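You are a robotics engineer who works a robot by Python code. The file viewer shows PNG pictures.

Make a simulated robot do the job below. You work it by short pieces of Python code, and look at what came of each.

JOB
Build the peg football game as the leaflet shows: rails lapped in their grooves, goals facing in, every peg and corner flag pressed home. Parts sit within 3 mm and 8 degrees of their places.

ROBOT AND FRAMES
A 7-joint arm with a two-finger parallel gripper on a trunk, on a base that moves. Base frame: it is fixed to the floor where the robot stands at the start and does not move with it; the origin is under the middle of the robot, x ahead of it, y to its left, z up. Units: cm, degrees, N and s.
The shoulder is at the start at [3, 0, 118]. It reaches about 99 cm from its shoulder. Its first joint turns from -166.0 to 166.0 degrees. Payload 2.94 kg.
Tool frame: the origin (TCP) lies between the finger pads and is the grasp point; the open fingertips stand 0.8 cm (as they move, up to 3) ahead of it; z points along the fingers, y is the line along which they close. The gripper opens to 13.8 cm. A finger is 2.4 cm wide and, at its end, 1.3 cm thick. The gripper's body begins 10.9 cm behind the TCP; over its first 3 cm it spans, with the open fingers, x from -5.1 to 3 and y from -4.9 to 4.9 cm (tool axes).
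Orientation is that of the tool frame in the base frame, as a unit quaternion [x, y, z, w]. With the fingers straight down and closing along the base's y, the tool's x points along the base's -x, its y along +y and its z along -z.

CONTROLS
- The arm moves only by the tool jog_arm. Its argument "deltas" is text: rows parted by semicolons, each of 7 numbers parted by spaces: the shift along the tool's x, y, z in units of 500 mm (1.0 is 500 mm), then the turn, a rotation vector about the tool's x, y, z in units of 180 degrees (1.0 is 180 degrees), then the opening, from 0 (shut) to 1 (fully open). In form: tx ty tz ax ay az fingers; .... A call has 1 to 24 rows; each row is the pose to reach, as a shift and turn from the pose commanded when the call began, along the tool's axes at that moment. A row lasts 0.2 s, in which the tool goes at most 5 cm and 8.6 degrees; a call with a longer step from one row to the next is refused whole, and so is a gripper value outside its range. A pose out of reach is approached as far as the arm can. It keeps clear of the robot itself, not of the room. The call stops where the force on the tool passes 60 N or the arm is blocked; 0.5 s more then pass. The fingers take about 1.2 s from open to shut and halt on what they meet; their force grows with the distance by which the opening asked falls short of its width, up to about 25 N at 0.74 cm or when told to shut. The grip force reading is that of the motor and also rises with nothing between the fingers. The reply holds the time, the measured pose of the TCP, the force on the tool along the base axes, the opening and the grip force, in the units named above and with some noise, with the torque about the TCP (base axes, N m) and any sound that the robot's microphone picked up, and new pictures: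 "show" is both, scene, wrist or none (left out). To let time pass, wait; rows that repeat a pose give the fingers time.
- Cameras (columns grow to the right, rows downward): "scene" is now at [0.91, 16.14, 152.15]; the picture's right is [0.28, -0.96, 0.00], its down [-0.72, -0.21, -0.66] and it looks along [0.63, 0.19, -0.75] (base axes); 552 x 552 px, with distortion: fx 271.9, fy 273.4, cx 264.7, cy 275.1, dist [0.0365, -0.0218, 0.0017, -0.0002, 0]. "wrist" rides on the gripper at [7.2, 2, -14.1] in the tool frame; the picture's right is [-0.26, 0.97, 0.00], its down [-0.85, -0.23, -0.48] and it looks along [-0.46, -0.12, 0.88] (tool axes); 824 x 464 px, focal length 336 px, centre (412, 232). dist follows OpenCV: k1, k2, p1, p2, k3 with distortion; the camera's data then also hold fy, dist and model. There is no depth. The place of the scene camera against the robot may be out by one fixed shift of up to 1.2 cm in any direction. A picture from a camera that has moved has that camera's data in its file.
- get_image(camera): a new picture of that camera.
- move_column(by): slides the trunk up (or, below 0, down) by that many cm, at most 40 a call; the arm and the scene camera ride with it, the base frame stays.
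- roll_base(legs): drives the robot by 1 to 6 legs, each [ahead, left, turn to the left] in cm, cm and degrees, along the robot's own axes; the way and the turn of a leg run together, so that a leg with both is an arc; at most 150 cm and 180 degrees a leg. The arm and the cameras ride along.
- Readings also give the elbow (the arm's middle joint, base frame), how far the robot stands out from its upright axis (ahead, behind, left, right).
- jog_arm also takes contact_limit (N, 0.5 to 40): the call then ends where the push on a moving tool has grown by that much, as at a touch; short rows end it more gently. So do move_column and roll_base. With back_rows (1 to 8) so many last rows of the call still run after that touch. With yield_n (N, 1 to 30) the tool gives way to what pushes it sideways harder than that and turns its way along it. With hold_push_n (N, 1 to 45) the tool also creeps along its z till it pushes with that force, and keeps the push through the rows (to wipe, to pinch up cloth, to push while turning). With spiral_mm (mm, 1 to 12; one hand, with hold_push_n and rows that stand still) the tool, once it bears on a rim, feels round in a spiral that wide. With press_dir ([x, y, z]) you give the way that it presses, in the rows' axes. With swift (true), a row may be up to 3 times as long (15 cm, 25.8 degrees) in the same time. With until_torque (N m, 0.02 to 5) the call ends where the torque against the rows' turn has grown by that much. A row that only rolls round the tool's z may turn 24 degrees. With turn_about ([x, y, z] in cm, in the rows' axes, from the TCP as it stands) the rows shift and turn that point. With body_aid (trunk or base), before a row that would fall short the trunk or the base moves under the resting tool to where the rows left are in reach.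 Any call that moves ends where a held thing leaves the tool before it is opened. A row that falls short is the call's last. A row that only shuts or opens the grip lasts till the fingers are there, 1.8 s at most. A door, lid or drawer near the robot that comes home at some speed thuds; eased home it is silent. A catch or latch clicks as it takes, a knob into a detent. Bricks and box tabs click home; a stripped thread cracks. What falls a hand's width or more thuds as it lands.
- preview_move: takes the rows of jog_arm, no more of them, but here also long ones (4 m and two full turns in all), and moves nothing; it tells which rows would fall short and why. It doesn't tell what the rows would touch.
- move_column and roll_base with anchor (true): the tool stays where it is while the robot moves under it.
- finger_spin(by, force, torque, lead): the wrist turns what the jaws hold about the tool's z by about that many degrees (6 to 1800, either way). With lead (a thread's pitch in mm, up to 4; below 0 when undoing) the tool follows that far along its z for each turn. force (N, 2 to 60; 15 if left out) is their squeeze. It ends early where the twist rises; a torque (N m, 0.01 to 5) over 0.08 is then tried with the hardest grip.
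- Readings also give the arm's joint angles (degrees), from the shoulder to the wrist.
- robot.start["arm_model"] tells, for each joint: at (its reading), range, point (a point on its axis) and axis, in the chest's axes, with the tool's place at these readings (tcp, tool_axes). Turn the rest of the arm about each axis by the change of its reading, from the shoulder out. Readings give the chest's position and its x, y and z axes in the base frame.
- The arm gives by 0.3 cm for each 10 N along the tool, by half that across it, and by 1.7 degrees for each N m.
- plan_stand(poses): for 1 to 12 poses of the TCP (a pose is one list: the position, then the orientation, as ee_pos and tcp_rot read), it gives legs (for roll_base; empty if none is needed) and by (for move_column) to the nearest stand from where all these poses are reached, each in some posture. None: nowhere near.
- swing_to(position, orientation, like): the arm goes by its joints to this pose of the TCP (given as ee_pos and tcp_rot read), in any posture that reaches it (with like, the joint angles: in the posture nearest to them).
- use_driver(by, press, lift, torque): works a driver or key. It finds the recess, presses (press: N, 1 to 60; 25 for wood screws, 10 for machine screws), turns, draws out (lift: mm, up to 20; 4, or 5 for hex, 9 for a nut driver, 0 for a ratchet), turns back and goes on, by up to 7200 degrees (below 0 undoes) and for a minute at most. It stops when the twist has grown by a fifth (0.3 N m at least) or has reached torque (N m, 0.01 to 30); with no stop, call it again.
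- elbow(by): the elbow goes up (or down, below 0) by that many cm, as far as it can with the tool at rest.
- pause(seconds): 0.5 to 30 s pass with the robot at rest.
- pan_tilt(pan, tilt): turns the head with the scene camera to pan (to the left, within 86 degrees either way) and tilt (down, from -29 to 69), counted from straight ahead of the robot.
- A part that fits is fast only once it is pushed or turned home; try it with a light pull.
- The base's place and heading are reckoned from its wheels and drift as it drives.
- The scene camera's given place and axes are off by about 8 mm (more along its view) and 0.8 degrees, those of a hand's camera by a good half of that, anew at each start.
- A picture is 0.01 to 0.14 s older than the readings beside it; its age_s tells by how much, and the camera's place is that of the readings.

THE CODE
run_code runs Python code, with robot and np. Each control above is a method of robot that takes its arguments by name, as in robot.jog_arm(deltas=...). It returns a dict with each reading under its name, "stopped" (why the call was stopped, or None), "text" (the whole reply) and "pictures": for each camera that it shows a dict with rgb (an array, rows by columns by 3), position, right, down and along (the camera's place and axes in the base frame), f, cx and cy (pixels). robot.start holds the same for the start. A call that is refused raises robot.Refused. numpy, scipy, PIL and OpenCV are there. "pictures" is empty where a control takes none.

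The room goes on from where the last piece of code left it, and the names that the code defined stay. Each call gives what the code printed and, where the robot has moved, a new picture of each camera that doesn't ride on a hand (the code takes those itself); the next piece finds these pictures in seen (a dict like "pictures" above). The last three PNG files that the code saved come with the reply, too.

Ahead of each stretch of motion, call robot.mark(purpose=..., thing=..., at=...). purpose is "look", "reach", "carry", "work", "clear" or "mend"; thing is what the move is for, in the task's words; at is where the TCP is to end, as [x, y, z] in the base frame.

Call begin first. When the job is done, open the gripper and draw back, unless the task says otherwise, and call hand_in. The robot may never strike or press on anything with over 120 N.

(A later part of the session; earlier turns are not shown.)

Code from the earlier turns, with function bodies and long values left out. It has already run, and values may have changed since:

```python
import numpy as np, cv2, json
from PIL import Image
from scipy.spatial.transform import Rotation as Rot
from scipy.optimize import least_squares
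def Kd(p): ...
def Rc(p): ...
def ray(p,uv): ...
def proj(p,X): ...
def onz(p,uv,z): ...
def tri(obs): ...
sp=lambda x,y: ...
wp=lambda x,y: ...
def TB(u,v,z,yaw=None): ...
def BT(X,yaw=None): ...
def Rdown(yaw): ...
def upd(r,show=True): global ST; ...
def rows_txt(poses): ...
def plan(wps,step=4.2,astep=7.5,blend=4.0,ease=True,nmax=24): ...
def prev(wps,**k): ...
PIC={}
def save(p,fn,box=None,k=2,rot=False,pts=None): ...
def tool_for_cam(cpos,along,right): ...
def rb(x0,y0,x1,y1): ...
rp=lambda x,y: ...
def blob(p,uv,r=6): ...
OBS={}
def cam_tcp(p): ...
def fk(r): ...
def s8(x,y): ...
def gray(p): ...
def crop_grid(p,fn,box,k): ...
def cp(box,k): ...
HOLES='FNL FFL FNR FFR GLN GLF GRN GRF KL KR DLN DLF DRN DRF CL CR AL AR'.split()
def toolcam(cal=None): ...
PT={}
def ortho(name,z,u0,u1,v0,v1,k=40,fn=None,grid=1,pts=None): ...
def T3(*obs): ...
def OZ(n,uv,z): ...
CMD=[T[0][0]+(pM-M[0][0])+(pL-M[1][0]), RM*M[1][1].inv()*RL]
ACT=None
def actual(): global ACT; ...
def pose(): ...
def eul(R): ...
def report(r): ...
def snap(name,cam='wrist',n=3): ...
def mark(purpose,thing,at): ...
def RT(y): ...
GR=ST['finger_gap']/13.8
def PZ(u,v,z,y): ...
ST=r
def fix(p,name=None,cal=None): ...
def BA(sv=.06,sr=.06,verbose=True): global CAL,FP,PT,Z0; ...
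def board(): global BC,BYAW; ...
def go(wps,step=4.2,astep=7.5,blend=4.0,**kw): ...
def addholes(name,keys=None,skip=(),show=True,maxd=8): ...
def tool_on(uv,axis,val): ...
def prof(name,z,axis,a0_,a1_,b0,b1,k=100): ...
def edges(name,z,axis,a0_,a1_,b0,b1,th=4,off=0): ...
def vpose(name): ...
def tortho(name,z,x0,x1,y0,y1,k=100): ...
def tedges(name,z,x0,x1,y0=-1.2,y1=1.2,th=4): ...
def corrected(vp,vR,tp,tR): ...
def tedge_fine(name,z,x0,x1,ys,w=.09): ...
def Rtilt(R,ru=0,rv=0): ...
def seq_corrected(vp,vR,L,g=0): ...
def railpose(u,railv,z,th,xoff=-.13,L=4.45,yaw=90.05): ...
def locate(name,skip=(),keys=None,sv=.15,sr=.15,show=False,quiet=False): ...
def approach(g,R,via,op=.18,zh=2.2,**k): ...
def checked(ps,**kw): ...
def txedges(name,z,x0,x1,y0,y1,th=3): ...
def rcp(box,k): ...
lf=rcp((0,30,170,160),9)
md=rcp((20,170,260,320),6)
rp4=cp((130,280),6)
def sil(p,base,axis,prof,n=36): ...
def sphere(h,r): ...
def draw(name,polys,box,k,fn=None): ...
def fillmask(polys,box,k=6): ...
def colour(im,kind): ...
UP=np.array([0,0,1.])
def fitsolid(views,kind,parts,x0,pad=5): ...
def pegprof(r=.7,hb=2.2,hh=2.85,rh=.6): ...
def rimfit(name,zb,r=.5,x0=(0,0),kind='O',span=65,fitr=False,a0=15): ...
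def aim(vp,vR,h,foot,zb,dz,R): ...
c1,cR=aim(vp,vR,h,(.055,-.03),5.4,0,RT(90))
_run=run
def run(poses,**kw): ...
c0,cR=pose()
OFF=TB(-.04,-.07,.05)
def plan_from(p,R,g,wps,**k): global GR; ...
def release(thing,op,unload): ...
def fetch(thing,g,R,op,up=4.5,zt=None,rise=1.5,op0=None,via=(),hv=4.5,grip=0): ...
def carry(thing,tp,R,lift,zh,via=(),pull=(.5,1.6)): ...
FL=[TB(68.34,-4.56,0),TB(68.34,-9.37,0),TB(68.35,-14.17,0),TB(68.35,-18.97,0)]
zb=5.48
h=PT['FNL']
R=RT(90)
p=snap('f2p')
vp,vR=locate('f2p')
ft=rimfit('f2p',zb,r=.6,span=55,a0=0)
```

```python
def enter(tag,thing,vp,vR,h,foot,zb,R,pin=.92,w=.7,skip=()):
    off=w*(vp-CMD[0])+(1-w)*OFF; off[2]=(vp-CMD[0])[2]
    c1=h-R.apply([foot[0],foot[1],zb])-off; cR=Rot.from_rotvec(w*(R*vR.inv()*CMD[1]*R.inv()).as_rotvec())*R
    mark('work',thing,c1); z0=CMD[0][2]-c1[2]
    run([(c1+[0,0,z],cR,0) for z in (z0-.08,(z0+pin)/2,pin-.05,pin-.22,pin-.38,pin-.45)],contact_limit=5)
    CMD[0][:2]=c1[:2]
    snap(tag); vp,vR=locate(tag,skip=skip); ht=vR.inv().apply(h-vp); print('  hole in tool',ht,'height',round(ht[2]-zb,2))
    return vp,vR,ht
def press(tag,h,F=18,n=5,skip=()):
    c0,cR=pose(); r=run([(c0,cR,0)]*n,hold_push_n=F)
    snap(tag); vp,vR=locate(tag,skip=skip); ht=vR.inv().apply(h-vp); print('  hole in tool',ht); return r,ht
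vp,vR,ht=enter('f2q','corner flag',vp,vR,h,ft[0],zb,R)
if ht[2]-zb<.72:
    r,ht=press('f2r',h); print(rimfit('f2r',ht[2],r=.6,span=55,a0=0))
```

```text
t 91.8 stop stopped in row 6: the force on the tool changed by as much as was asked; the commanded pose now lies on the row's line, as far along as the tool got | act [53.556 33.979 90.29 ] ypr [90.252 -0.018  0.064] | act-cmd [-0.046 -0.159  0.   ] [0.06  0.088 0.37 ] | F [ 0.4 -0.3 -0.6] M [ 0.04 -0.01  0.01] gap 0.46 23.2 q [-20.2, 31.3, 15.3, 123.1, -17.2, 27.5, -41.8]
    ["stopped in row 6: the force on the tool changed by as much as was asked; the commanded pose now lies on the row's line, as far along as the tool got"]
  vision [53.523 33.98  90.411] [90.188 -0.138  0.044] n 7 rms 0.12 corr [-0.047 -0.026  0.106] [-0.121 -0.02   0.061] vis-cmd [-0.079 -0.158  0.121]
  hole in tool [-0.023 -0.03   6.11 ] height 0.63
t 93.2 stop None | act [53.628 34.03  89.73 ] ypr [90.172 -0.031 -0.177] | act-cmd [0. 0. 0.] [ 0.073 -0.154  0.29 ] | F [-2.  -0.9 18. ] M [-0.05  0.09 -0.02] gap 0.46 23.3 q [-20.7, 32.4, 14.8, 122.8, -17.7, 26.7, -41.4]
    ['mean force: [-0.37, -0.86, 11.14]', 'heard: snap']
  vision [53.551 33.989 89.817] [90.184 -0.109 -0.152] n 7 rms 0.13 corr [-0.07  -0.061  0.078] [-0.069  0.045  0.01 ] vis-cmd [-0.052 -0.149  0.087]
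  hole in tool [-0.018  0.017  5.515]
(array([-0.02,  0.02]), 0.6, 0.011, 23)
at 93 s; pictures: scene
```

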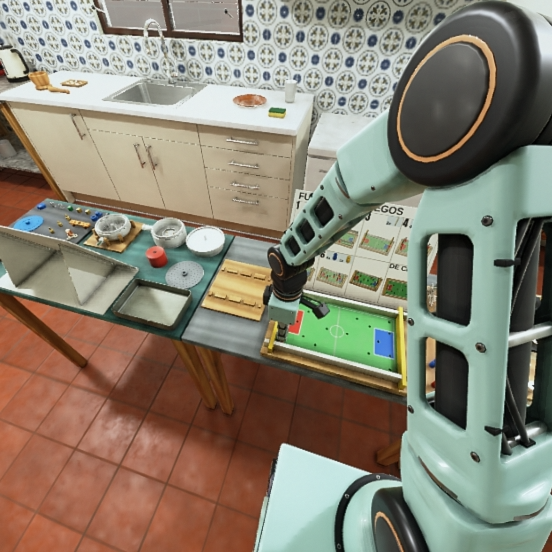

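```python
OFF=TB(-.06,-.12,.08); FILLED={'FFL','FNL'}
def do_flag(i,key,lift=94.7):
    global vp,vR,h
    R=RT(90); t='f%d'%(i+1); h=PT[key]
    fetch('corner flag',FL[i]+[0,0,89.45],R,.115,up=5,op0=.08)
    assert .3<ST['finger_gap']<.65,'grip'
    snap(t+'g'); zb=ACT[0][2]-84.07; ft=rimfit(t+'g',zb,r=.6,span=55,a0=0); print('  zb',zb,ft); assert np.abs(ft[0]).max()<.35 and ft[2]<.03
    carry('corner flag',h-R.apply([*ft[0],zb]),R,lift,1.3)
    p=snap(t+'p'); vp,vR=locate(t+'p',skip=FILLED|{key}); save(p,'a.png'); ft=rimfit(t+'p',zb,r=.6,span=55,a0=0); ht=vR.inv().apply(h-vp); print('  foot',ft,'hole',ht)
    assert np.linalg.norm(ht[:2]-ft[0])<.35 and ft[2]<.03
    vp,vR,ht=enter(t+'q','corner flag',vp,vR,h,ft[0],zb,R,pin=.97,w=.9,skip=FILLED|{key})
    assert ht[2]-zb<.74,'not in'
    r,ht=press(t+'r',h,skip=FILLED|{key}); print('  left',round(ht[2]-zb,2)); assert 'snap' in r['text']; FILLED.add(key)
release('corner flag',.07,.8)
do_flag(2,'FFR')
```

```text
t 94.1 stop None | act [53.585 33.963 89.853] ypr [89.6   -0.078 -0.102] | act-cmd [-0.017 -0.174 -0.677] [ 0.119 -0.079 -0.282] | F [-0.1 -0.5 -0.4] M [ 0.01 -0.01  0.04] gap 1.01 0.0 q [-20.8, 31.9, 14.7, 123.3, -17.5, 26.5, -40.9]
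t 99.0 stop None | act [ 68.367 -14.017  89.522] ypr [90.143 -0.119  0.081] | act-cmd [-0.043  0.033  0.152] [0.119 0.081 0.143] | F [0.5 0.2 0.5] M [-0.01 -0.02 -0.01] gap 0.48 23.3 q [37.7, 47.8, 13.4, 90.2, -14.3, 43.7, -108.6]
  zb 5.452213326262978 (array([ 0.064, -0.037]), 0.6, 0.005, 23)
t 102.3 stop None | act [68.056  5.776 90.981] ypr [90.034 -0.136  0.165] | act-cmd [ 0.114 -0.237  0.008] [0.136 0.165 0.035] | F [-0.4 -1.  -0.1] M [-0.01 -0.02 -0.04] gap 0.48 23.4 q [19.0, 38.8, 14.7, 105.8, -15.0, 37.4, -85.9]
  vision [67.883  5.84  90.998] [90.149 -0.176  0.399] n 5 rms 0.11 corr [-0.101  0.05   0.019] [0.023 0.262 0.011] vis-cmd [-0.059 -0.173  0.024]
  foot (array([ 0.104, -0.032]), 0.6, 0.008, 23) hole [ 0.031 -0.083  6.696]
t 103.8 stop None | act [67.91   6.005 90.491] ypr [90.072  0.357 -0.701] | act-cmd [-0.037 -0.097  0.241] [-0.2   -0.342  0.208] | F [ 1.  -1.8  2.8] M [-0.13 -0.03 -0.01] gap 0.48 23.6 q [18.1, 39.0, 14.1, 106.7, -15.7, 35.5, -84.8]
  vision [67.822  5.861 90.567] [90.169  0.276 -0.663] n 4 rms 0.04 corr [-0.066 -0.168  0.068] [-0.07   0.097 -0.057] vis-cmd [-0.124 -0.241  0.317]
  hole in tool [ 0.001 -0.025  6.266] height 0.81
Traceback (most recent call last):
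  File "code64", line 15, in <module>
    do_flag(2,'FFR')
    ~~~~~~~^^^^^^^^^
  File "code64", line 12, in do_flag
    assert ht[2]-zb<.74,'not in'
           ^^^^^^^^^^^^
AssertionError: not in
at 104 s; pictures: scene, a.png
```

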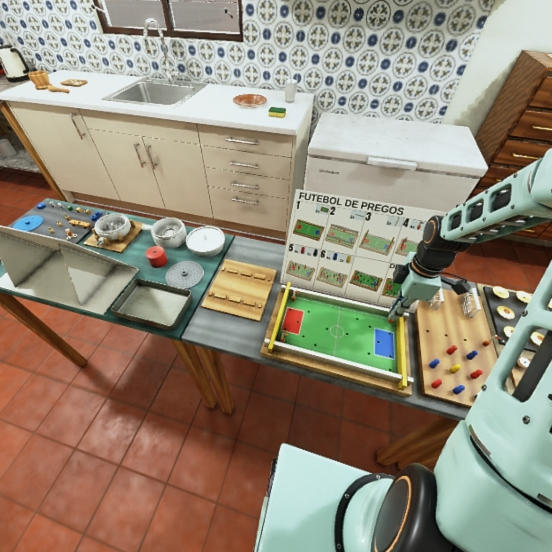

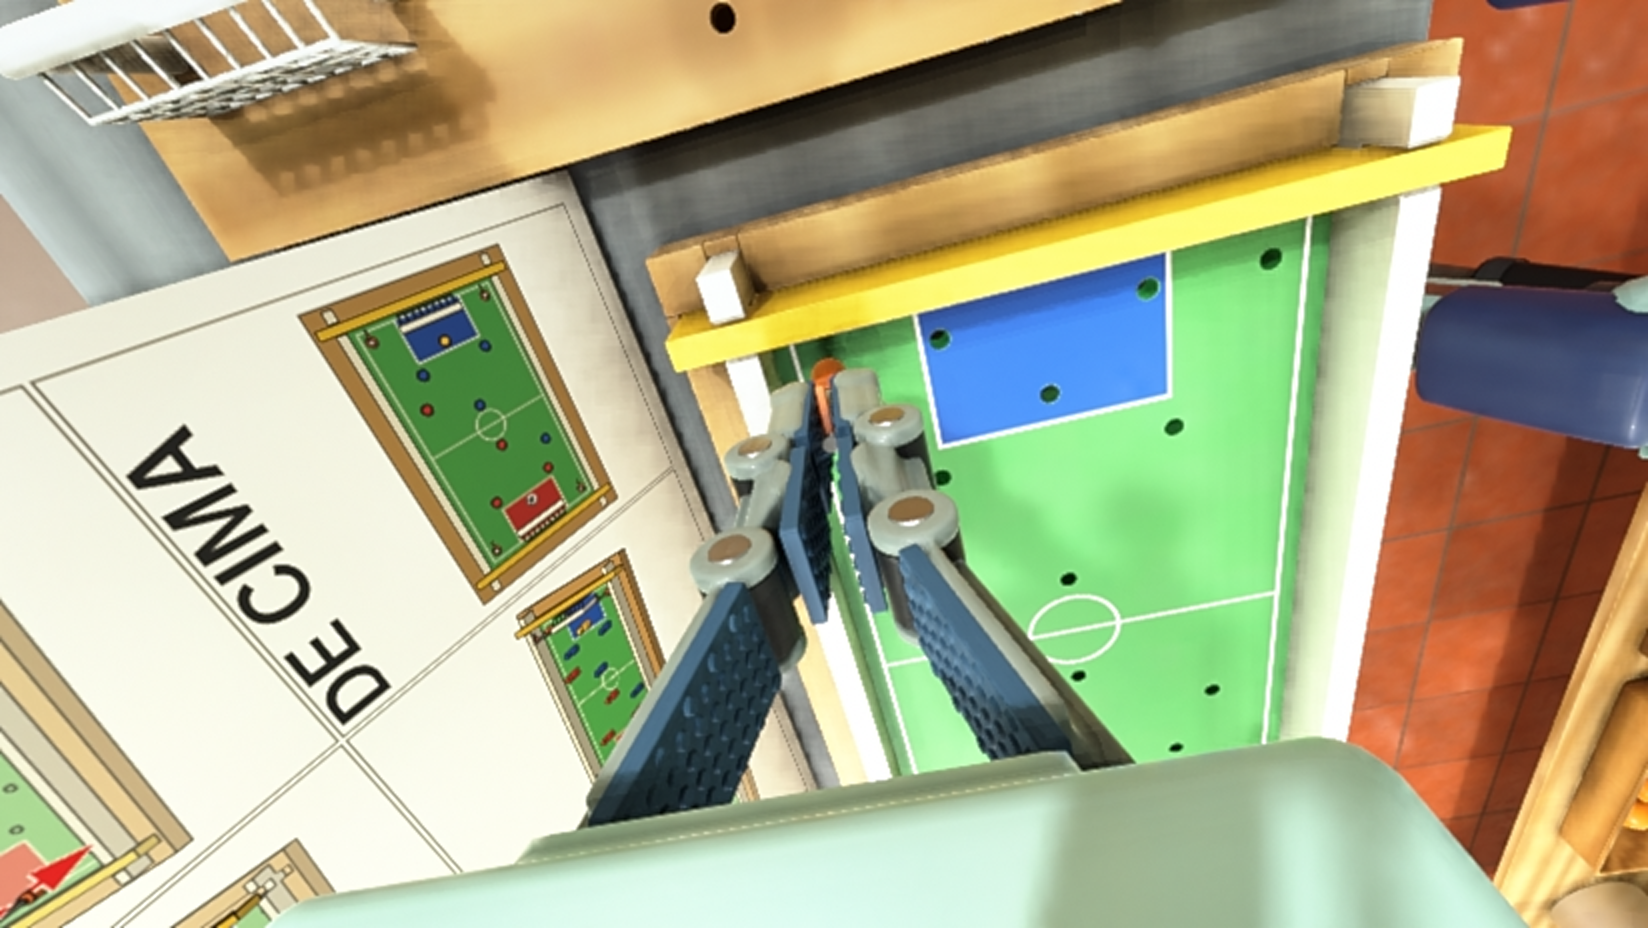

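```python
zb=5.452; ft=rimfit('f3q',zb,r=.6,span=55,a0=0); ht=vR.inv().apply(h-vp); print(ft,ht)
d=vR.apply([*(ht[:2]-ft[0]),0]); print(BT(d)); d[2]=0
c0,cR=pose()
run([(c0+d*.7+[0,0,.2],cR,0),(c0+d+[0,0,.2],cR,0),(c0+d+[0,0,.1],cR,0),(c0+d,cR,0),(c0+d-[0,0,.06],cR,0)],contact_limit=6)
snap('f3q2'); vp,vR=locate('f3q2',skip=FILLED|{'FFR'}); ht=vR.inv().apply(h-vp); print(rimfit('f3q2',zb,r=.6,span=55,a0=0),ht,ht[2]-zb)
```

```text
(array([ 0.104, -0.038]), 0.6, 0.006, 23) [ 0.001 -0.025  6.266]
[-0.013  0.103 -0.001]
t 105.1 stop None | act [67.924  6.068 90.552] ypr [90.239  0.304 -0.547] | act-cmd [-0.009 -0.137  0.362] [-0.147 -0.188  0.375] | F [ 0.9 -0.4  3.1] M [-0.06 -0.04  0.01] gap 0.48 23.3 q [18.0, 39.0, 14.1, 106.7, -15.7, 35.6, -84.7]
  vision [67.82   6.111 90.459] [90.139  0.242 -0.301] n 6 rms 0.36 corr [-0.056  0.032 -0.092] [0.005 0.176 0.209] vis-cmd [-0.113 -0.094  0.269]
(array([ 0.219, -0.033]), 0.6, 0.005, 23) [ 0.255 -0.066  6.159] 0.706599887066826
at 105 s; pictures: scene
```

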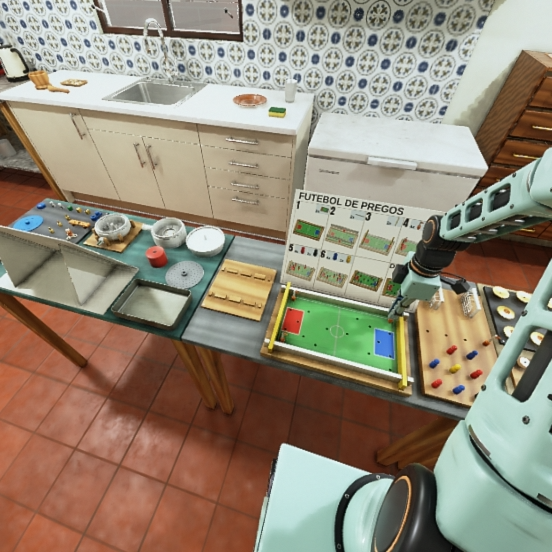

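```python
def rimhole(name,k,p=None,r=.325):
    """hole centre (pixels) from its rim edge, fitted in the pitch plane"""
    p=p or fix(PIC[name],name); im=PIC[name]['rgb'].astype(np.float32); X=PT[k].copy()
    b=blob(PIC[name],proj(p,X)[0],int(np.linalg.norm(proj(p,X+[r,r,0])-proj(p,X))+4))
    if b is None: return None
    X=onz(p,b[0],PT[k][2])[0]; A=np.radians(np.arange(0,360,10)); D=np.c_[np.cos(A),np.sin(A),0*A]; s=np.arange(-.16,.161,.01)
    for it in range(2):
        uv=proj(p,(X+D[:,None,:]*(r+s)[None,:,None]).reshape(-1,3)).reshape(len(A),len(s),2).astype(np.float32)
        if uv[...,0].min()<1 or uv[...,1].min()<1 or uv[...,0].max()>822 or uv[...,1].max()>462: return None
        V=cv2.remap(im,uv[...,0],uv[...,1],cv2.INTER_CUBIC).sum(2); G=np.gradient(V,axis=1); E=[]
        for d,g,v in zip(D,G,V):
            i=g.argmax()
            if i<3 or i>len(s)-4 or v[-1]-v[0]<35: continue
            gg=np.clip(g-.5*g[i],0,None)*(np.abs(np.arange(len(s))-i)<8); E.append(X[:2]+d[:2]*(r+(gg*s).sum()/gg.sum()))
        if len(E)<26: return None
        E=np.array(E); q=least_squares(lambda v:np.linalg.norm(E-v[:2],axis=1)-v[2],np.r_[X[:2],r],loss='cauchy',f_scale=.015); X=np.r_[q.x[:2],X[2]]
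    if not .27<q.x[2]<.37 or np.percentile(np.abs(q.fun),85)>.035: return None
    return proj(p,X)[0],q.x[2]
def addholes(name,keys=None,skip=(),show=True,maxd=8):
    p=fix(PIC[name],name); out={}
    for k in keys or HOLES:
        if k in skip or ((PT[k]-p['position'])@Rc(p))[2]<3: continue
        uv=proj(p,PT[k])[0]
        if not(0<uv[0]<824 and 0<uv[1]<464): continue
        b=rimhole(name,k,p)
        if b is not None and np.linalg.norm(b[0]-uv)<maxd: OBS[(name,k)]=b[0]; out[k]=((b[0]-uv).round(1).tolist(),float(round(b[1],3)))
    if show: print(name,out)
    return out
for n in ('f3p','f3q','f3q2'):
    vp,vR=locate(n,skip=FILLED|{'FFR'},show=True); print('   hole',vR.inv().apply(h-vp))
Image.fromarray(np.hstack([cv2.resize(PIC[n]['rgb'][165:245,385:445],None,fx=8,fy=8,interpolation=cv2.INTER_CUBIC) for n in ('f3p','f3q','f3q2')])).save('a.png')
```

```text
f3p {'KR': ([-3.1, 0.7], 0.314), 'DRN': ([-3.5, 0.6], 0.323), 'CR': ([-3.0, -0.2], 0.316), 'AL': ([-3.2, -0.6], 0.313)}
  vision [67.885  5.699 91.131] [90.096 -0.23   0.159] n 4 rms 0.09 corr [-0.164 -0.103  0.137] [-0.092  0.046 -0.046] vis-cmd [-0.048 -0.507  0.941]
   hole [-0.104 -0.053  6.829]
f3q {'KR': ([-1.7, 1.9], 0.318), 'DRN': ([-2.1, 1.7], 0.322), 'CR': ([-1.7, 0.9], 0.311), 'AL': ([-2.2, 0.4], 0.313)}
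  vision [67.816  5.851 90.564] [90.141  0.244 -0.674] n 4 rms 0.05 corr [-0.078 -0.185  0.06 ] [-0.103  0.082 -0.033] vis-cmd [-0.117 -0.354  0.374]
   hole [-0.005 -0.029  6.263]
f3q2 {'FNR': ([-1.7, 0.4], 0.333), 'KR': ([-1.7, 0.6], 0.315), 'DRN': ([-1.7, 0.3], 0.32), 'CR': ([-1.2, -0.0], 0.313), 'AL': ([-1.2, -0.2], 0.302)}
  vision [67.811  6.03  90.55 ] [90.154  0.16  -0.575] n 5 rms 0.12 corr [-0.131 -0.07  -0.021] [-0.146 -0.031  0.081] vis-cmd [-0.123 -0.175  0.36 ]
   hole [ 0.183 -0.045  6.249]
at 105 s; pictures: a.png
```

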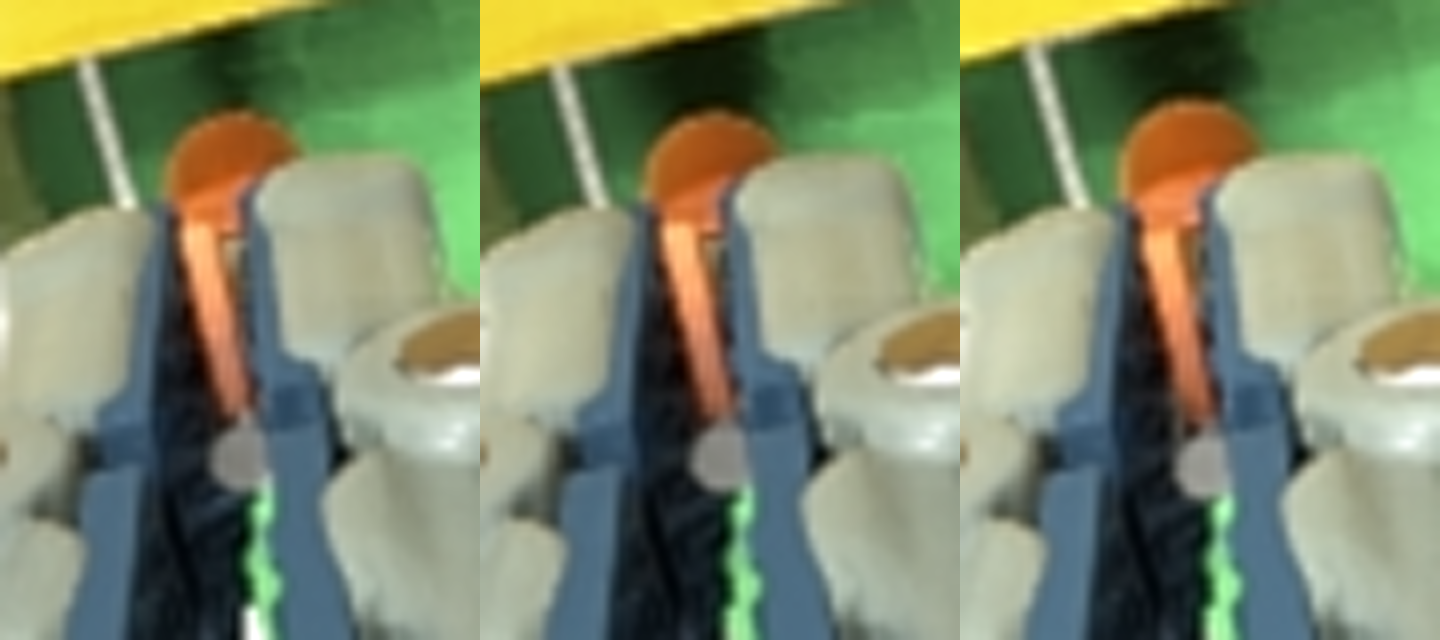

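```python
zb=5.49
r,ht=press('f3q3',h,F=7,n=4,skip=FILLED|{'FFR'}); print(rimfit('f3q3',zb,r=.6,span=55,a0=0),ht[2]-zb)
```

```text
t 106.0 stop None | act [67.943  6.09  90.355] ypr [90.192  0.286 -0.579] | act-cmd [0. 0. 0.] [-0.128 -0.22   0.328] | F [ 0.  -1.5  5.8] M [-0.06 -0.08  0.02] gap 0.48 23.4 q [18.0, 39.1, 14.1, 106.6, -15.7, 35.5, -84.6]
    ['mean force: [0.13, -0.53, 5.02]']
  vision [67.834  6.017 90.422] [90.151  0.229 -0.502] n 4 rms 0.04 corr [-0.095 -0.086  0.063] [-0.034  0.059  0.08 ] vis-cmd [-0.1   -0.188  0.067]
  hole in tool [ 0.163 -0.031  6.122]
(array([ 0.201, -0.035]), 0.6, 0.007, 23) 0.6321208955006625
at 106 s; pictures: scene
```

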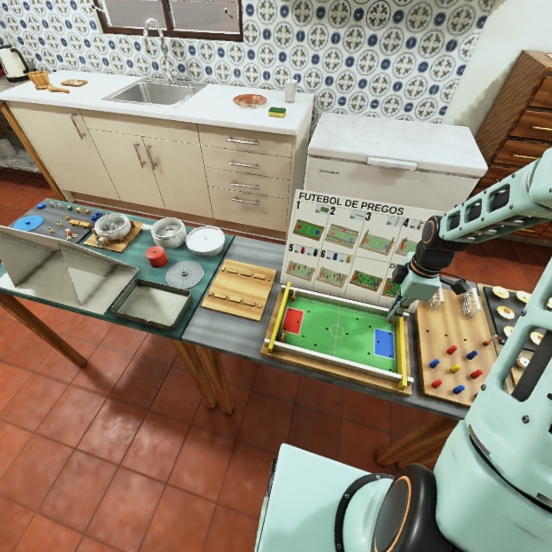

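```python
c0,cR=pose()
r=run([(c0+TB(0,-d,0),cR,0) for d in (.04,.08,.1,.1,.1)],hold_push_n=18)
snap('f3r'); vp,vR=locate('f3r',skip=FILLED|{'FFR'}); ht=vR.inv().apply(h-vp); print(ht,rimfit('f3r',ht[2],r=.6,span=55,a0=0))
```

```text
t 107.2 stop None | act [67.989  6.045 89.916] ypr [90.112  0.259 -0.776] | act-cmd [0. 0. 0.] [-0.102 -0.416  0.249] | F [-1.1  0.2 16.4] M [-0.03 -0.02  0.  ] gap 0.48 23.7 q [17.9, 39.9, 13.9, 106.6, -16.0, 34.7, -84.5]
    ['mean force: [-0.19, -0.29, 13.91]', 'heard: snap']
  vision [67.869  5.989 89.907] [90.164  0.215 -0.752] n 4 rms 0.04 corr [-0.108 -0.069 -0.013] [-0.037  0.055 -0.029] vis-cmd [-0.065 -0.116 -0.009]
[0.138 0.023 5.606] (array([ 0.163, -0.006]), 0.6, 0.005, 23)
at 107 s; pictures: scene
```

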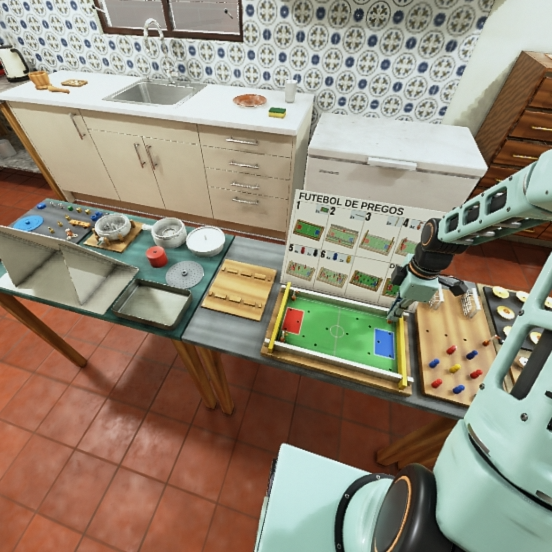

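```python
FILLED.add('FFR')
def enter(tag,thing,vp,vR,h,foot,zb,R,pin=.92,w=.9,skip=()):
    off=w*(vp-CMD[0])+(1-w)*OFF; off[2]=(vp-CMD[0])[2]
    c1=h-vR.apply([foot[0],foot[1],zb])-off; cR=CMD[1]
    mark('work',thing,c1); z0=CMD[0][2]-c1[2]
    run([(c1+[0,0,z],cR,0) for z in (z0-.08,(z0+pin)/2,pin-.05,pin-.22,pin-.38,pin-.5)],contact_limit=6)
    CMD[0][:2]=c1[:2]
    snap(tag); vp,vR=locate(tag,skip=skip); ht=vR.inv().apply(h-vp); print('  hole in tool',ht,'height',round(ht[2]-zb,2))
    return vp,vR,ht
def do_flag(i,key,lift=94.7):
    global vp,vR,h,zb
    R=RT(90); t='f%d'%(i+1); h=PT[key]
    fetch('corner flag',FL[i]+[0,0,89.45],R,.115,up=5,op0=.08)
    assert .3<ST['finger_gap']<.65,'grip'
    snap(t+'g'); zb=ACT[0][2]-84.0; ft=rimfit(t+'g',zb,r=.6,span=55,a0=0); print('  zb',zb,ft); assert np.abs(ft[0]).max()<.35 and ft[2]<.03
    carry('corner flag',h-R.apply([*ft[0],zb]),R,lift,1.3)
    p=snap(t+'p'); vp,vR=locate(t+'p',skip=FILLED|{key}); save(p,'a.png'); ft=rimfit(t+'p',zb,r=.6,span=55,a0=0); ht=vR.inv().apply(h-vp); print('  foot',ft,'hole',ht)
    assert np.linalg.norm(ht[:2]-ft[0])<.35 and ft[2]<.03
    vp,vR,ht=enter(t+'q','corner flag',vp,vR,h,ft[0],zb,R,skip=FILLED|{key})
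    ft=rimfit(t+'q',zb,r=.6,span=55,a0=0); print('  foot',ft)
    assert ht[2]-zb<.72 or (ht[2]-zb<.85 and np.linalg.norm(ht[:2]-ft[0])<.07),'not in'
    r,ht=press(t+'r',h,skip=FILLED|{key}); print('  left',round(ht[2]-zb,2)); assert 'snap' in r['text']; FILLED.add(key)
release('corner flag',.07,.8)
do_flag(3,'FNR')
```

```text
t 108.2 stop None | act [68.051  6.14  89.832] ypr [89.821  0.32  -0.337] | act-cmd [ 0.118  0.035 -0.884] [-0.162  0.023 -0.044] | F [-0.2 -0.6  0.1] M [ 0.01 -0.   -0.04] gap 1.0 0.0 q [17.8, 39.9, 13.9, 106.1, -15.8, 35.5, -84.3]
t 112.0 stop None | act [ 68.413 -18.894  89.479] ypr [89.841  0.133  0.129] | act-cmd [ 0.003 -0.044  0.109] [-0.133  0.129 -0.159] | F [ 0.4  1.1 -0.4] M [ 0.01 -0.    0.03] gap 0.49 23.1 q [41.7, 51.0, 14.1, 83.5, -15.2, 47.4, -112.6]
  zb 5.478835937573834 (array([ 0.004, -0.019]), 0.6, 0.007, 23)
t 115.6 stop None | act [53.576  5.828 91.167] ypr [89.882  0.034 -0.039] | act-cmd [ 0.    -0.115  0.167] [-0.034 -0.039 -0.118] | F [ 0.6 -0.1 -0.1] M [ 0.01 -0.    0.02] gap 0.49 23.2 q [24.4, 24.9, 15.4, 134.0, -16.8, 22.8, -85.0]
  vision [53.522  5.913 91.237] [89.911 -0.151  0.052] n 5 rms 0.09 corr [-0.028  0.038  0.05 ] [-0.155  0.134  0.039] vis-cmd [-0.054 -0.03   0.237]
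  foot (array([0.04 , 0.031]), 0.6, 0.014, 23) hole [ 0.112 -0.019  6.935]
t 117.3 stop stopped in row 6: the force on the tool changed by as much as was asked; the commanded pose now lies on the row's line, as far along as the tool got | act [53.676  5.692 90.449] ypr [89.834 -0.07  -0.001] | act-cmd [ 0.05  -0.193  0.   ] [ 0.07  -0.001 -0.166] | F [-0.3 -0.1  0.4] M [0.01 0.04 0.  ] gap 0.49 23.1 q [23.9, 26.0, 14.7, 133.9, -17.5, 21.7, -84.5]
    ["stopped in row 6: the force on the tool changed by as much as was asked; the commanded pose now lies on the row's line, as far along as the tool got"]
  vision [53.541  5.776 90.478] [89.852 -0.192 -0.027] n 6 rms 0.12 corr [-0.139  0.054  0.013] [-0.124  0.014 -0.013] vis-cmd [-0.084 -0.108  0.029]
  hole in tool [-0.022  0.01   6.176] height 0.7
  foot (array([0.064, 0.033]), 0.6, 0.006, 23)
t 118.5 stop None | act [53.684  5.87  89.895] ypr [89.976  0.143 -0.08 ] | act-cmd [0. 0. 0.] [-0.143 -0.08  -0.023] | F [-1.1 -0.6 17.4] M [-0.03  0.08 -0.01] gap 0.49 23.3 q [23.1, 27.0, 14.0, 133.8, -18.2, 20.8, -83.8]
    ['mean force: [-0.17, -0.9, 11.09]', 'heard: snap']
  vision [53.544  5.819 90.005] [89.992 -0.045 -0.062] n 5 rms 0.08 corr [-0.133 -0.098  0.088] [-0.176  0.066  0.018] vis-cmd [-0.082 -0.065  0.111]
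  hole in tool [0.004 0.016 5.704]
  left 0.22
at 119 s; pictures: scene, a.png
```

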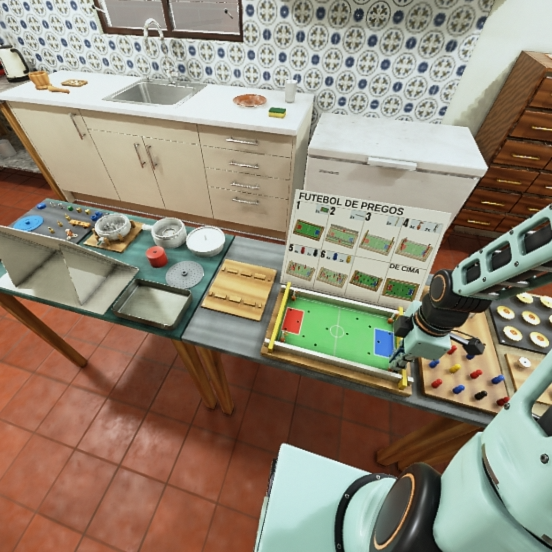

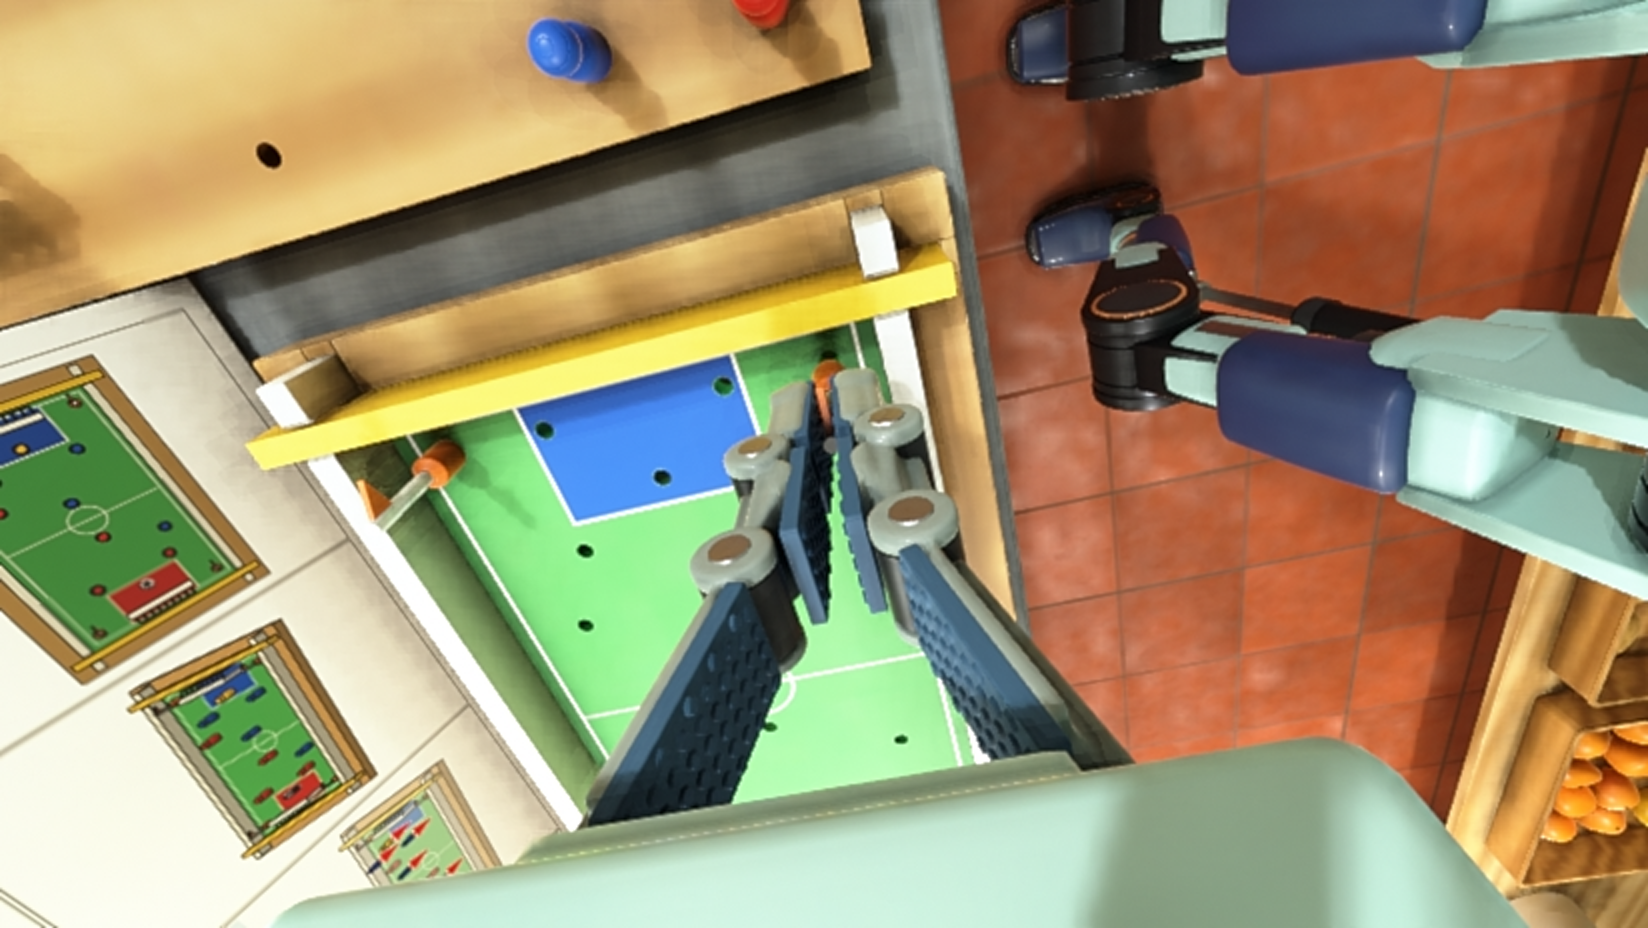

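```python
ga=cp((140,145),9); gb=cp((25,0),7)
print('G1 near end',T3(('f1h',ga(1193,366)),('leaf',lf(840,683)),('mid',md(392,295))))
print('G1 far end',T3(('f1h',ga(160,625)),('leaf',lf(203,135))))
print('G2 near end',T3(('f1h',gb(1120,25)),('mid',md(875,302)),('r4p',rp4(636,805))))
print('G2 far end',T3(('f1h',gb(135,345)),('leaf',lf(1080,152)),('mid',md(677,72))))
print('G1 near foot',T3(('f1h',ga(1320,183)),('leaf',lf(643,995)),('mid',md(296,420))))
print('G1 net near top',T3(('f1h',ga(1265,552)),('leaf',lf(597,697))),'foot',T3(('f1h',ga(1402,357)),('leaf',lf(472,975))))
print('tray hole',T3(('f3p',wp(722,17)),('f4p',wp(268,155))))
print('leaflet edge',T3(('f3p',wp(567,172)),('f4p',wp(188,280))), T3(('leaf',rp(1340,897)),('f3p',wp(567,172))))
for n,k in (('f2p','FFL'),('f4p','FFR'),('f4r','FFR')):
    print(k,fitsolid([n],'O',lambda x:(PT[k]+[0,0,x[0]],UP,[[(0,.6),(x[1],.6)]]),[0,1.2],pad=3))
def goalpolys(n,u,v,z,H=4.0,r=.4,L=3.85):
    p=fix(PIC[n],n)
    return [sil(p,TB(u-3.4,v,z),UP,[(0,r),(H,r)]),sil(p,TB(u+3.4,v,z),UP,[(0,r),(H,r)]),sil(p,TB(u-L,v,z+H),TB(1,0,0),[(0,r),(2*L,r)])]
a=draw('f1h',goalpolys('f1h',80.35,-7.35,84.0)+goalpolys('f1h',80.35,-16.95,84.0),(25,0,310,240),4)
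b=draw('leaf',goalpolys('leaf',80.35,-7.35,84.0)+goalpolys('leaf',80.35,-16.95,84.0),(0,30,170,160),7)
Image.fromarray(a).save('a.png'); Image.fromarray(b[::-1,::-1].copy()).save('b.png')
```

```text
G1 near end (array([76.405, -7.483, 88.089]), [0.2, 0.3, 0.2])
G1 far end (array([84.195, -7.546, 88.042]), [1.7, 1.0])
G2 near end (array([ 76.3  , -16.938,  88.127]), [1.6, 0.7, 0.7])
G2 far end (array([ 84.064, -17.004,  88.137]), [3.0, 1.0, 0.8])
G1 near foot (array([76.843, -7.593, 84.001]), [0.5, 2.0, 0.8])
G1 net near top (array([76.808, -5.917, 87.492]), [0.6, 0.6]) foot (array([76.846, -6.082, 84.005]), [0.0, 0.1])
tray hole (array([68.33 , -4.603, 83.908]), [0.4, 0.4])
leaflet edge (array([74.666, -2.038, 82.433]), [0.4, 0.4]) (array([74.669, -2.049, 82.501]), [0.5, 0.4])
FFL (array([0.284, 0.254]), np.float64(0.2016974428312283))
FFR (array([0.305, 0.311]), np.float64(0.16515017685954123))
FFR (array([0.22 , 0.508]), np.float64(0.16651904225298905))
at 119 s; pictures: a.png, b.png
```

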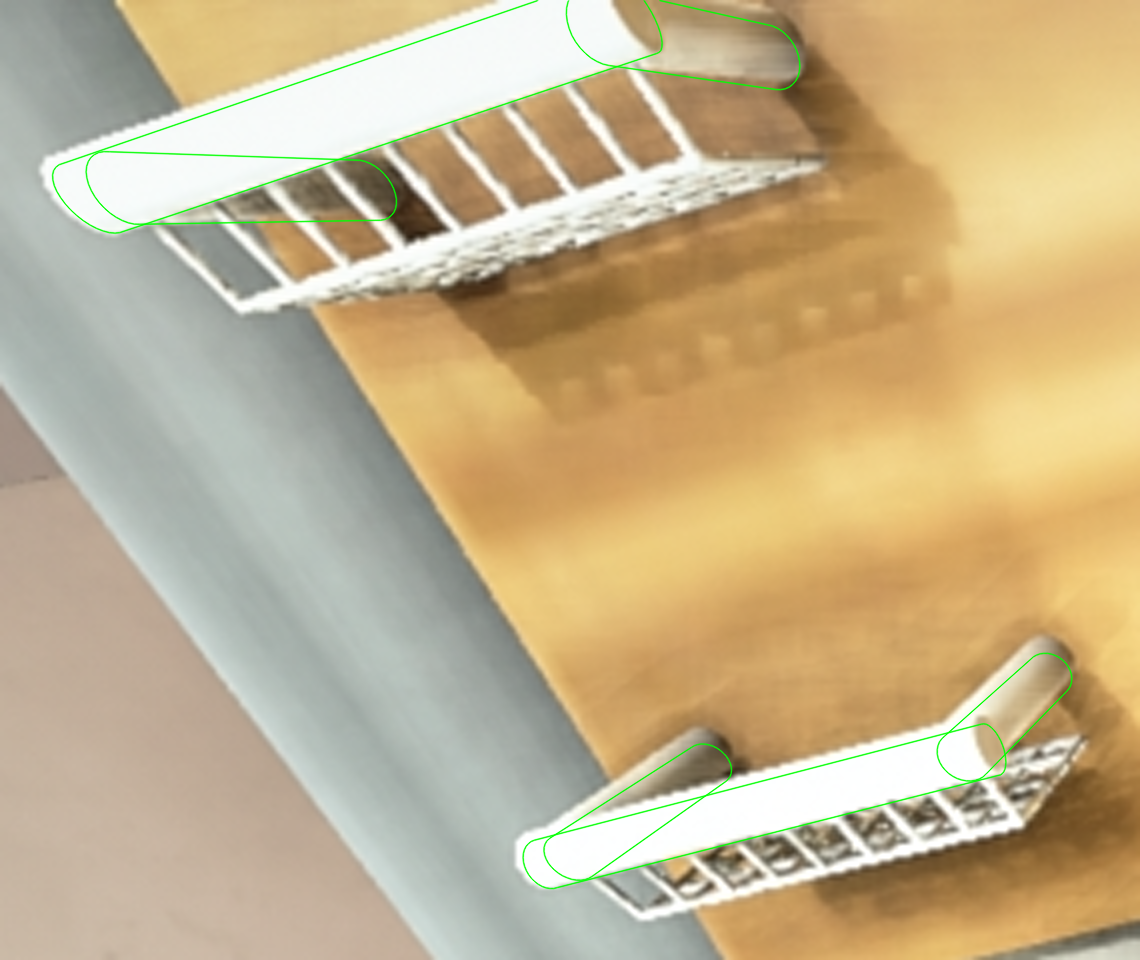

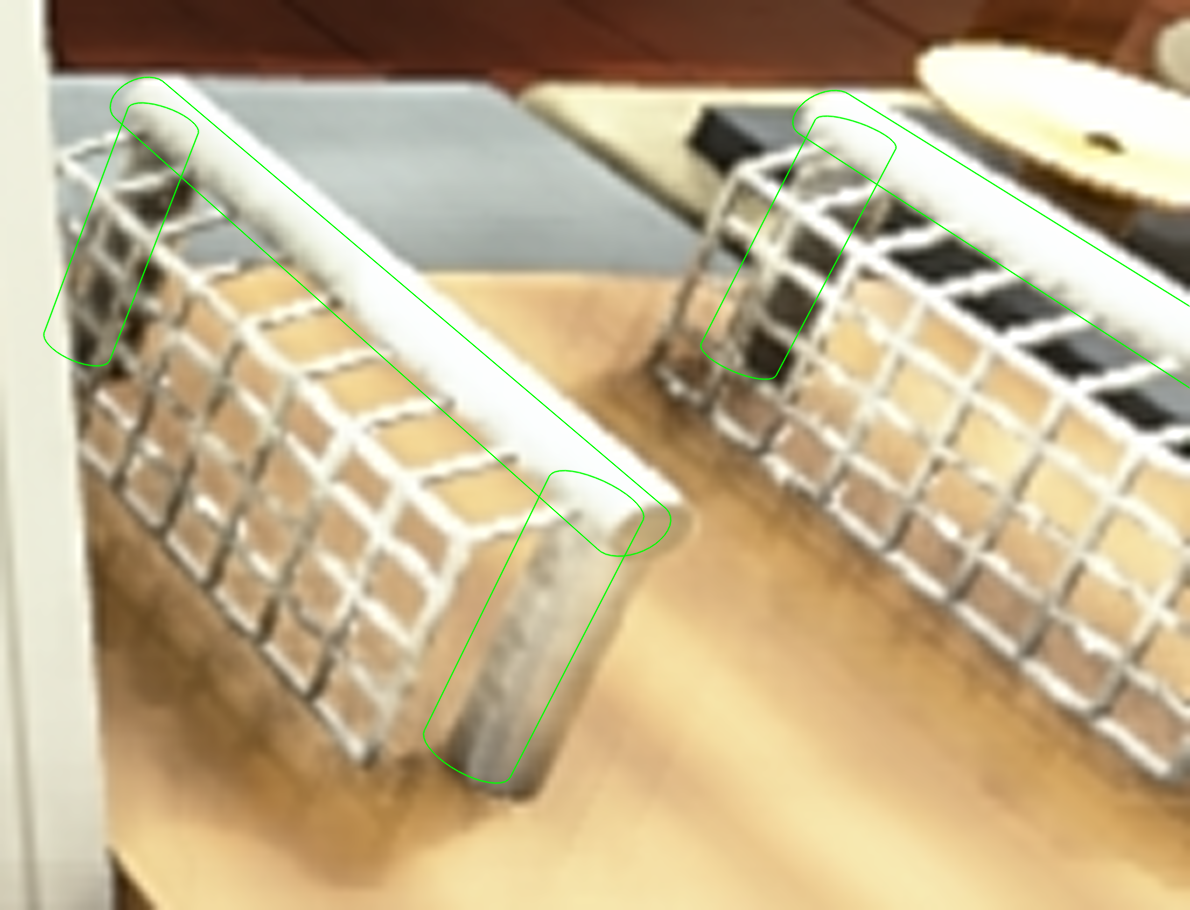

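```python
print(tool_on(wp(726,400),0,1.14),tool_on(wp(921,354),0,1.14))
tips=np.array([[13.8,FP[1]],[5.51,(tool_on(wp(726,400),0,1.14)[2]+tool_on(wp(921,354),0,1.14)[2])/2],[2.46,2.55]]); TP=np.polyfit(tips[:,0],tips[:,1],2); print(tips,np.polyval(TP,[9,7.8,1.3]))
release('corner flag',.07,.8)
zg=86.3+np.polyval(TP,7.8); print(zg)
fetch('goal',TB(80.3,-7.5,zg),RT(90),9.1/13.8,up=5.5,op0=.08,hv=5.0,via=[(TB(66,-7,95.5),RT(90),.5)])
p=snap('g1g'); save(p,'a.png')
```

```text
[ 1.14  -2.802  2.708] [1.14  2.807 2.599]
[[13.8    0.639]
 [ 5.51   2.654]
 [ 2.46   2.55 ]] [2.215 2.433 2.391]
t 119.4 stop None | act [53.575  5.903 90.103] ypr [89.977  0.121 -0.237] | act-cmd [-0.051  0.018 -0.592] [-0.121 -0.237 -0.023] | F [ 0.1 -0.  -0.2] M [ 0.    0.02 -0.01] gap 0.96 0.0 q [23.3, 26.3, 14.3, 134.4, -18.0, 20.9, -83.9]
88.7328901548337
t 123.8 stop None | act [80.393 -7.58  88.791] ypr [90.091  0.031 -0.127] | act-cmd [ 0.033 -0.2    0.138] [-0.031 -0.127  0.091] | F [-0.4 -0.3  0.8] M [ 0.04  0.02 -0.01] gap 7.69 24.5 q [26.1, 60.4, 15.6, 65.9, -16.4, 55.6, -99.3]
at 124 s; pictures: scene, a.png
```

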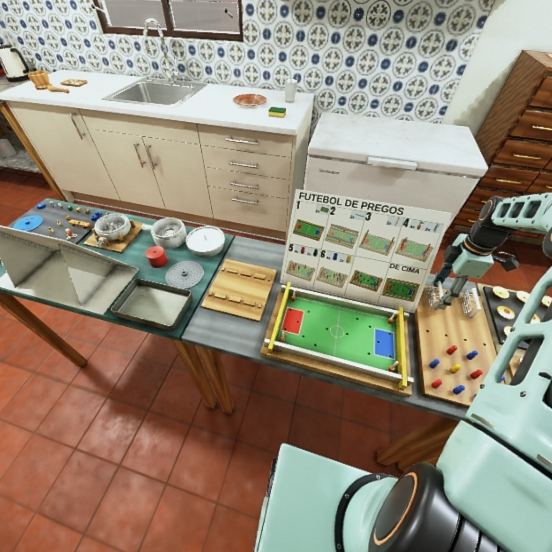

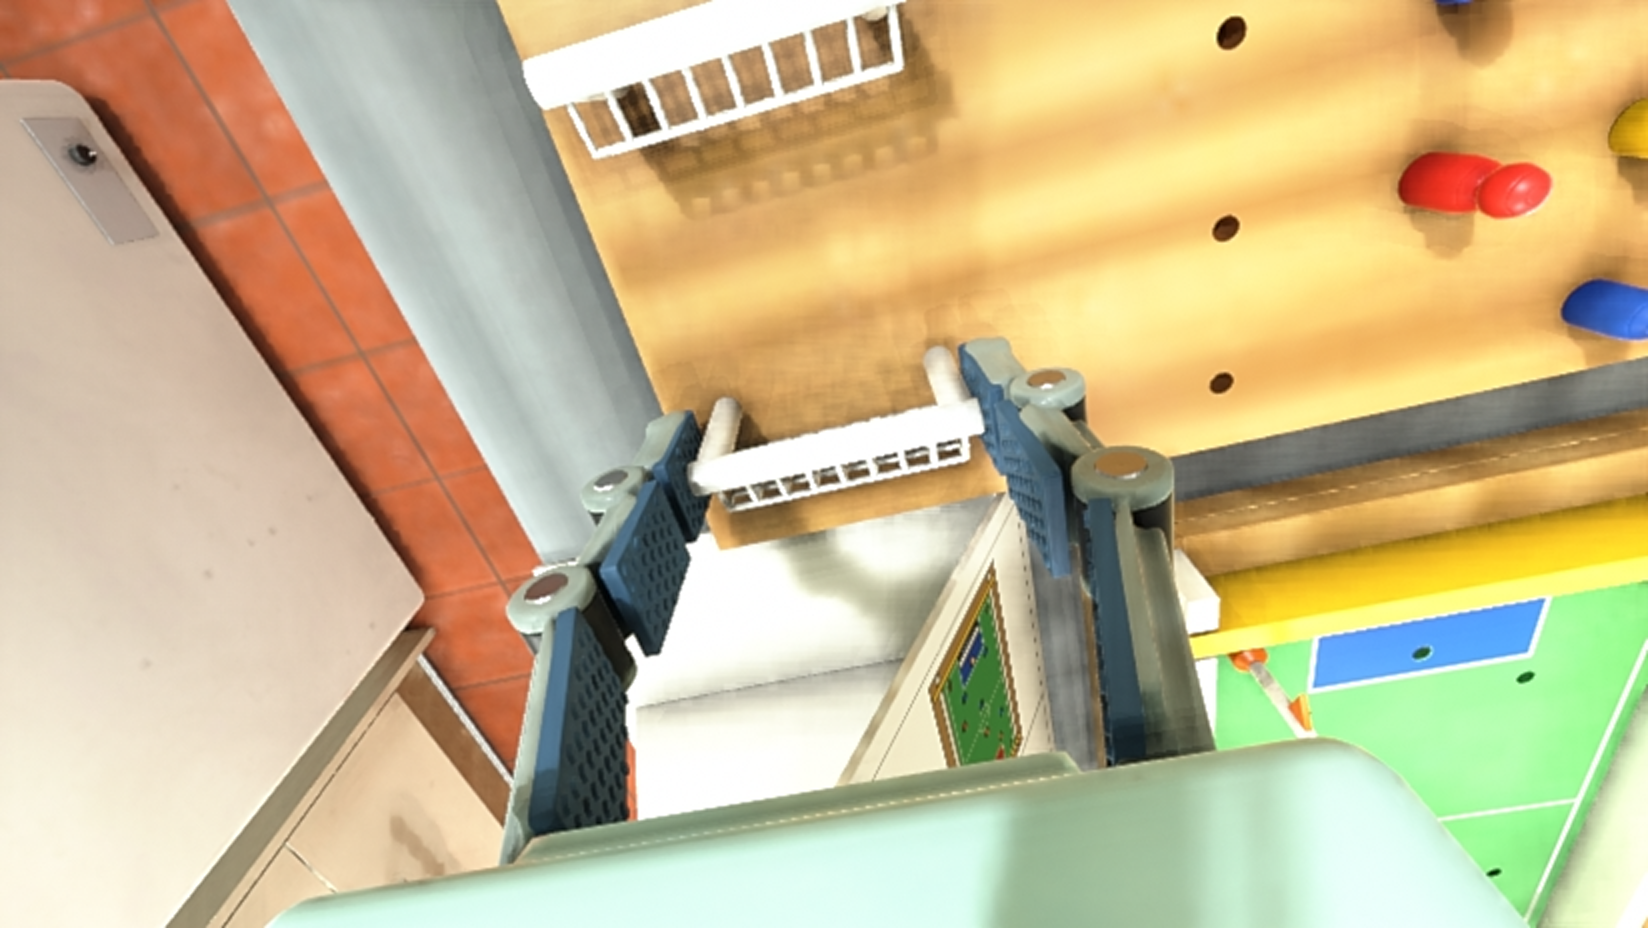

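```python
ZTR=83.9
for j in range(4): PT['T4%d'%(j+1)]=TB(68.33,-4.58-4.8*j,ZTR)
TK=['T41','T42','T43','T44']
vp,vR=locate('g1g',keys=HOLES+TK,skip=FILLED,show=True)
zb=vp[2]-ZTR
def feet(n,zb): return [rimfit(n,zb,r=.4,x0=(0,y),span=60,a0=np.degrees(np.arctan2(1.8-y,7.7))) for y in (-3.4,3.4)]
F=feet('g1g',zb); print(zb,F)
h=(PT['GLN']+PT['GLF'])/2; R=RT(90); ft=(F[0][0]+F[1][0])/2
assert np.abs(ft).max()<.3
carry('goal',h-R.apply([*ft,zb]),R,96.2,1.45,via=[(TB(68,-5,96.2),R,0),(TB(61,8,96.2),R,0)])
p=snap('g1p'); vp,vR=locate('g1p',skip=FILLED|{'GLN','GLF'}); save(p,'a.png'); save(p,'b.png',box=(330,140,510,270),k=8)
print(feet('g1p',zb),[vR.inv().apply(PT[k]-vp) for k in ('GLF','GLN')])
```

```text
g1g {'KR': ([-3.2, 0.1], 0.302), 'DRN': ([-3.5, -0.0], 0.304), 'T41': ([-2.8, 0.3], 0.349), 'T42': ([-2.9, 0.5], 0.351), 'T43': ([-3.1, 0.7], 0.351)}
  vision [80.253 -7.552 88.796] [90.22  -0.024 -0.031] n 5 rms 0.04 corr [-0.1    0.01   0.002] [-0.028  0.155 -0.062] vis-cmd [-0.107 -0.172  0.143]
4.895933679223319 [(array([ 0.038, -3.486]), 0.4, 0.011, 25), (array([0.021, 3.396]), 0.4, 0.003, 25)]
t 128.7 stop None | act [60.726 34.048 90.668] ypr [90.098  0.051 -0.121] | act-cmd [-0.03  -0.116  0.1  ] [-0.05  -0.121  0.098] | F [-0.4  0.3 -0.3] M [-0.03  0.02  0.  ] gap 7.69 24.9 q [-13.7, 37.5, 18.6, 110.7, -20.1, 34.9, -45.2]
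  vision [60.65  34.041 90.603] [90.213  0.058 -0.11 ] n 3 rms 0.03 corr [-0.059 -0.01  -0.064] [ 0.01   0.062 -0.097] vis-cmd [-0.106 -0.124  0.035]
[(array([ 0.204, -3.246]), 0.4, 0.015, 25), (array([0.194, 3.381]), 0.4, 0.02, 23)] [array([ 0.031, -3.476,  6.308]), array([0.008, 3.319, 6.295])]
at 129 s; pictures: scene, a.png, b.png
```

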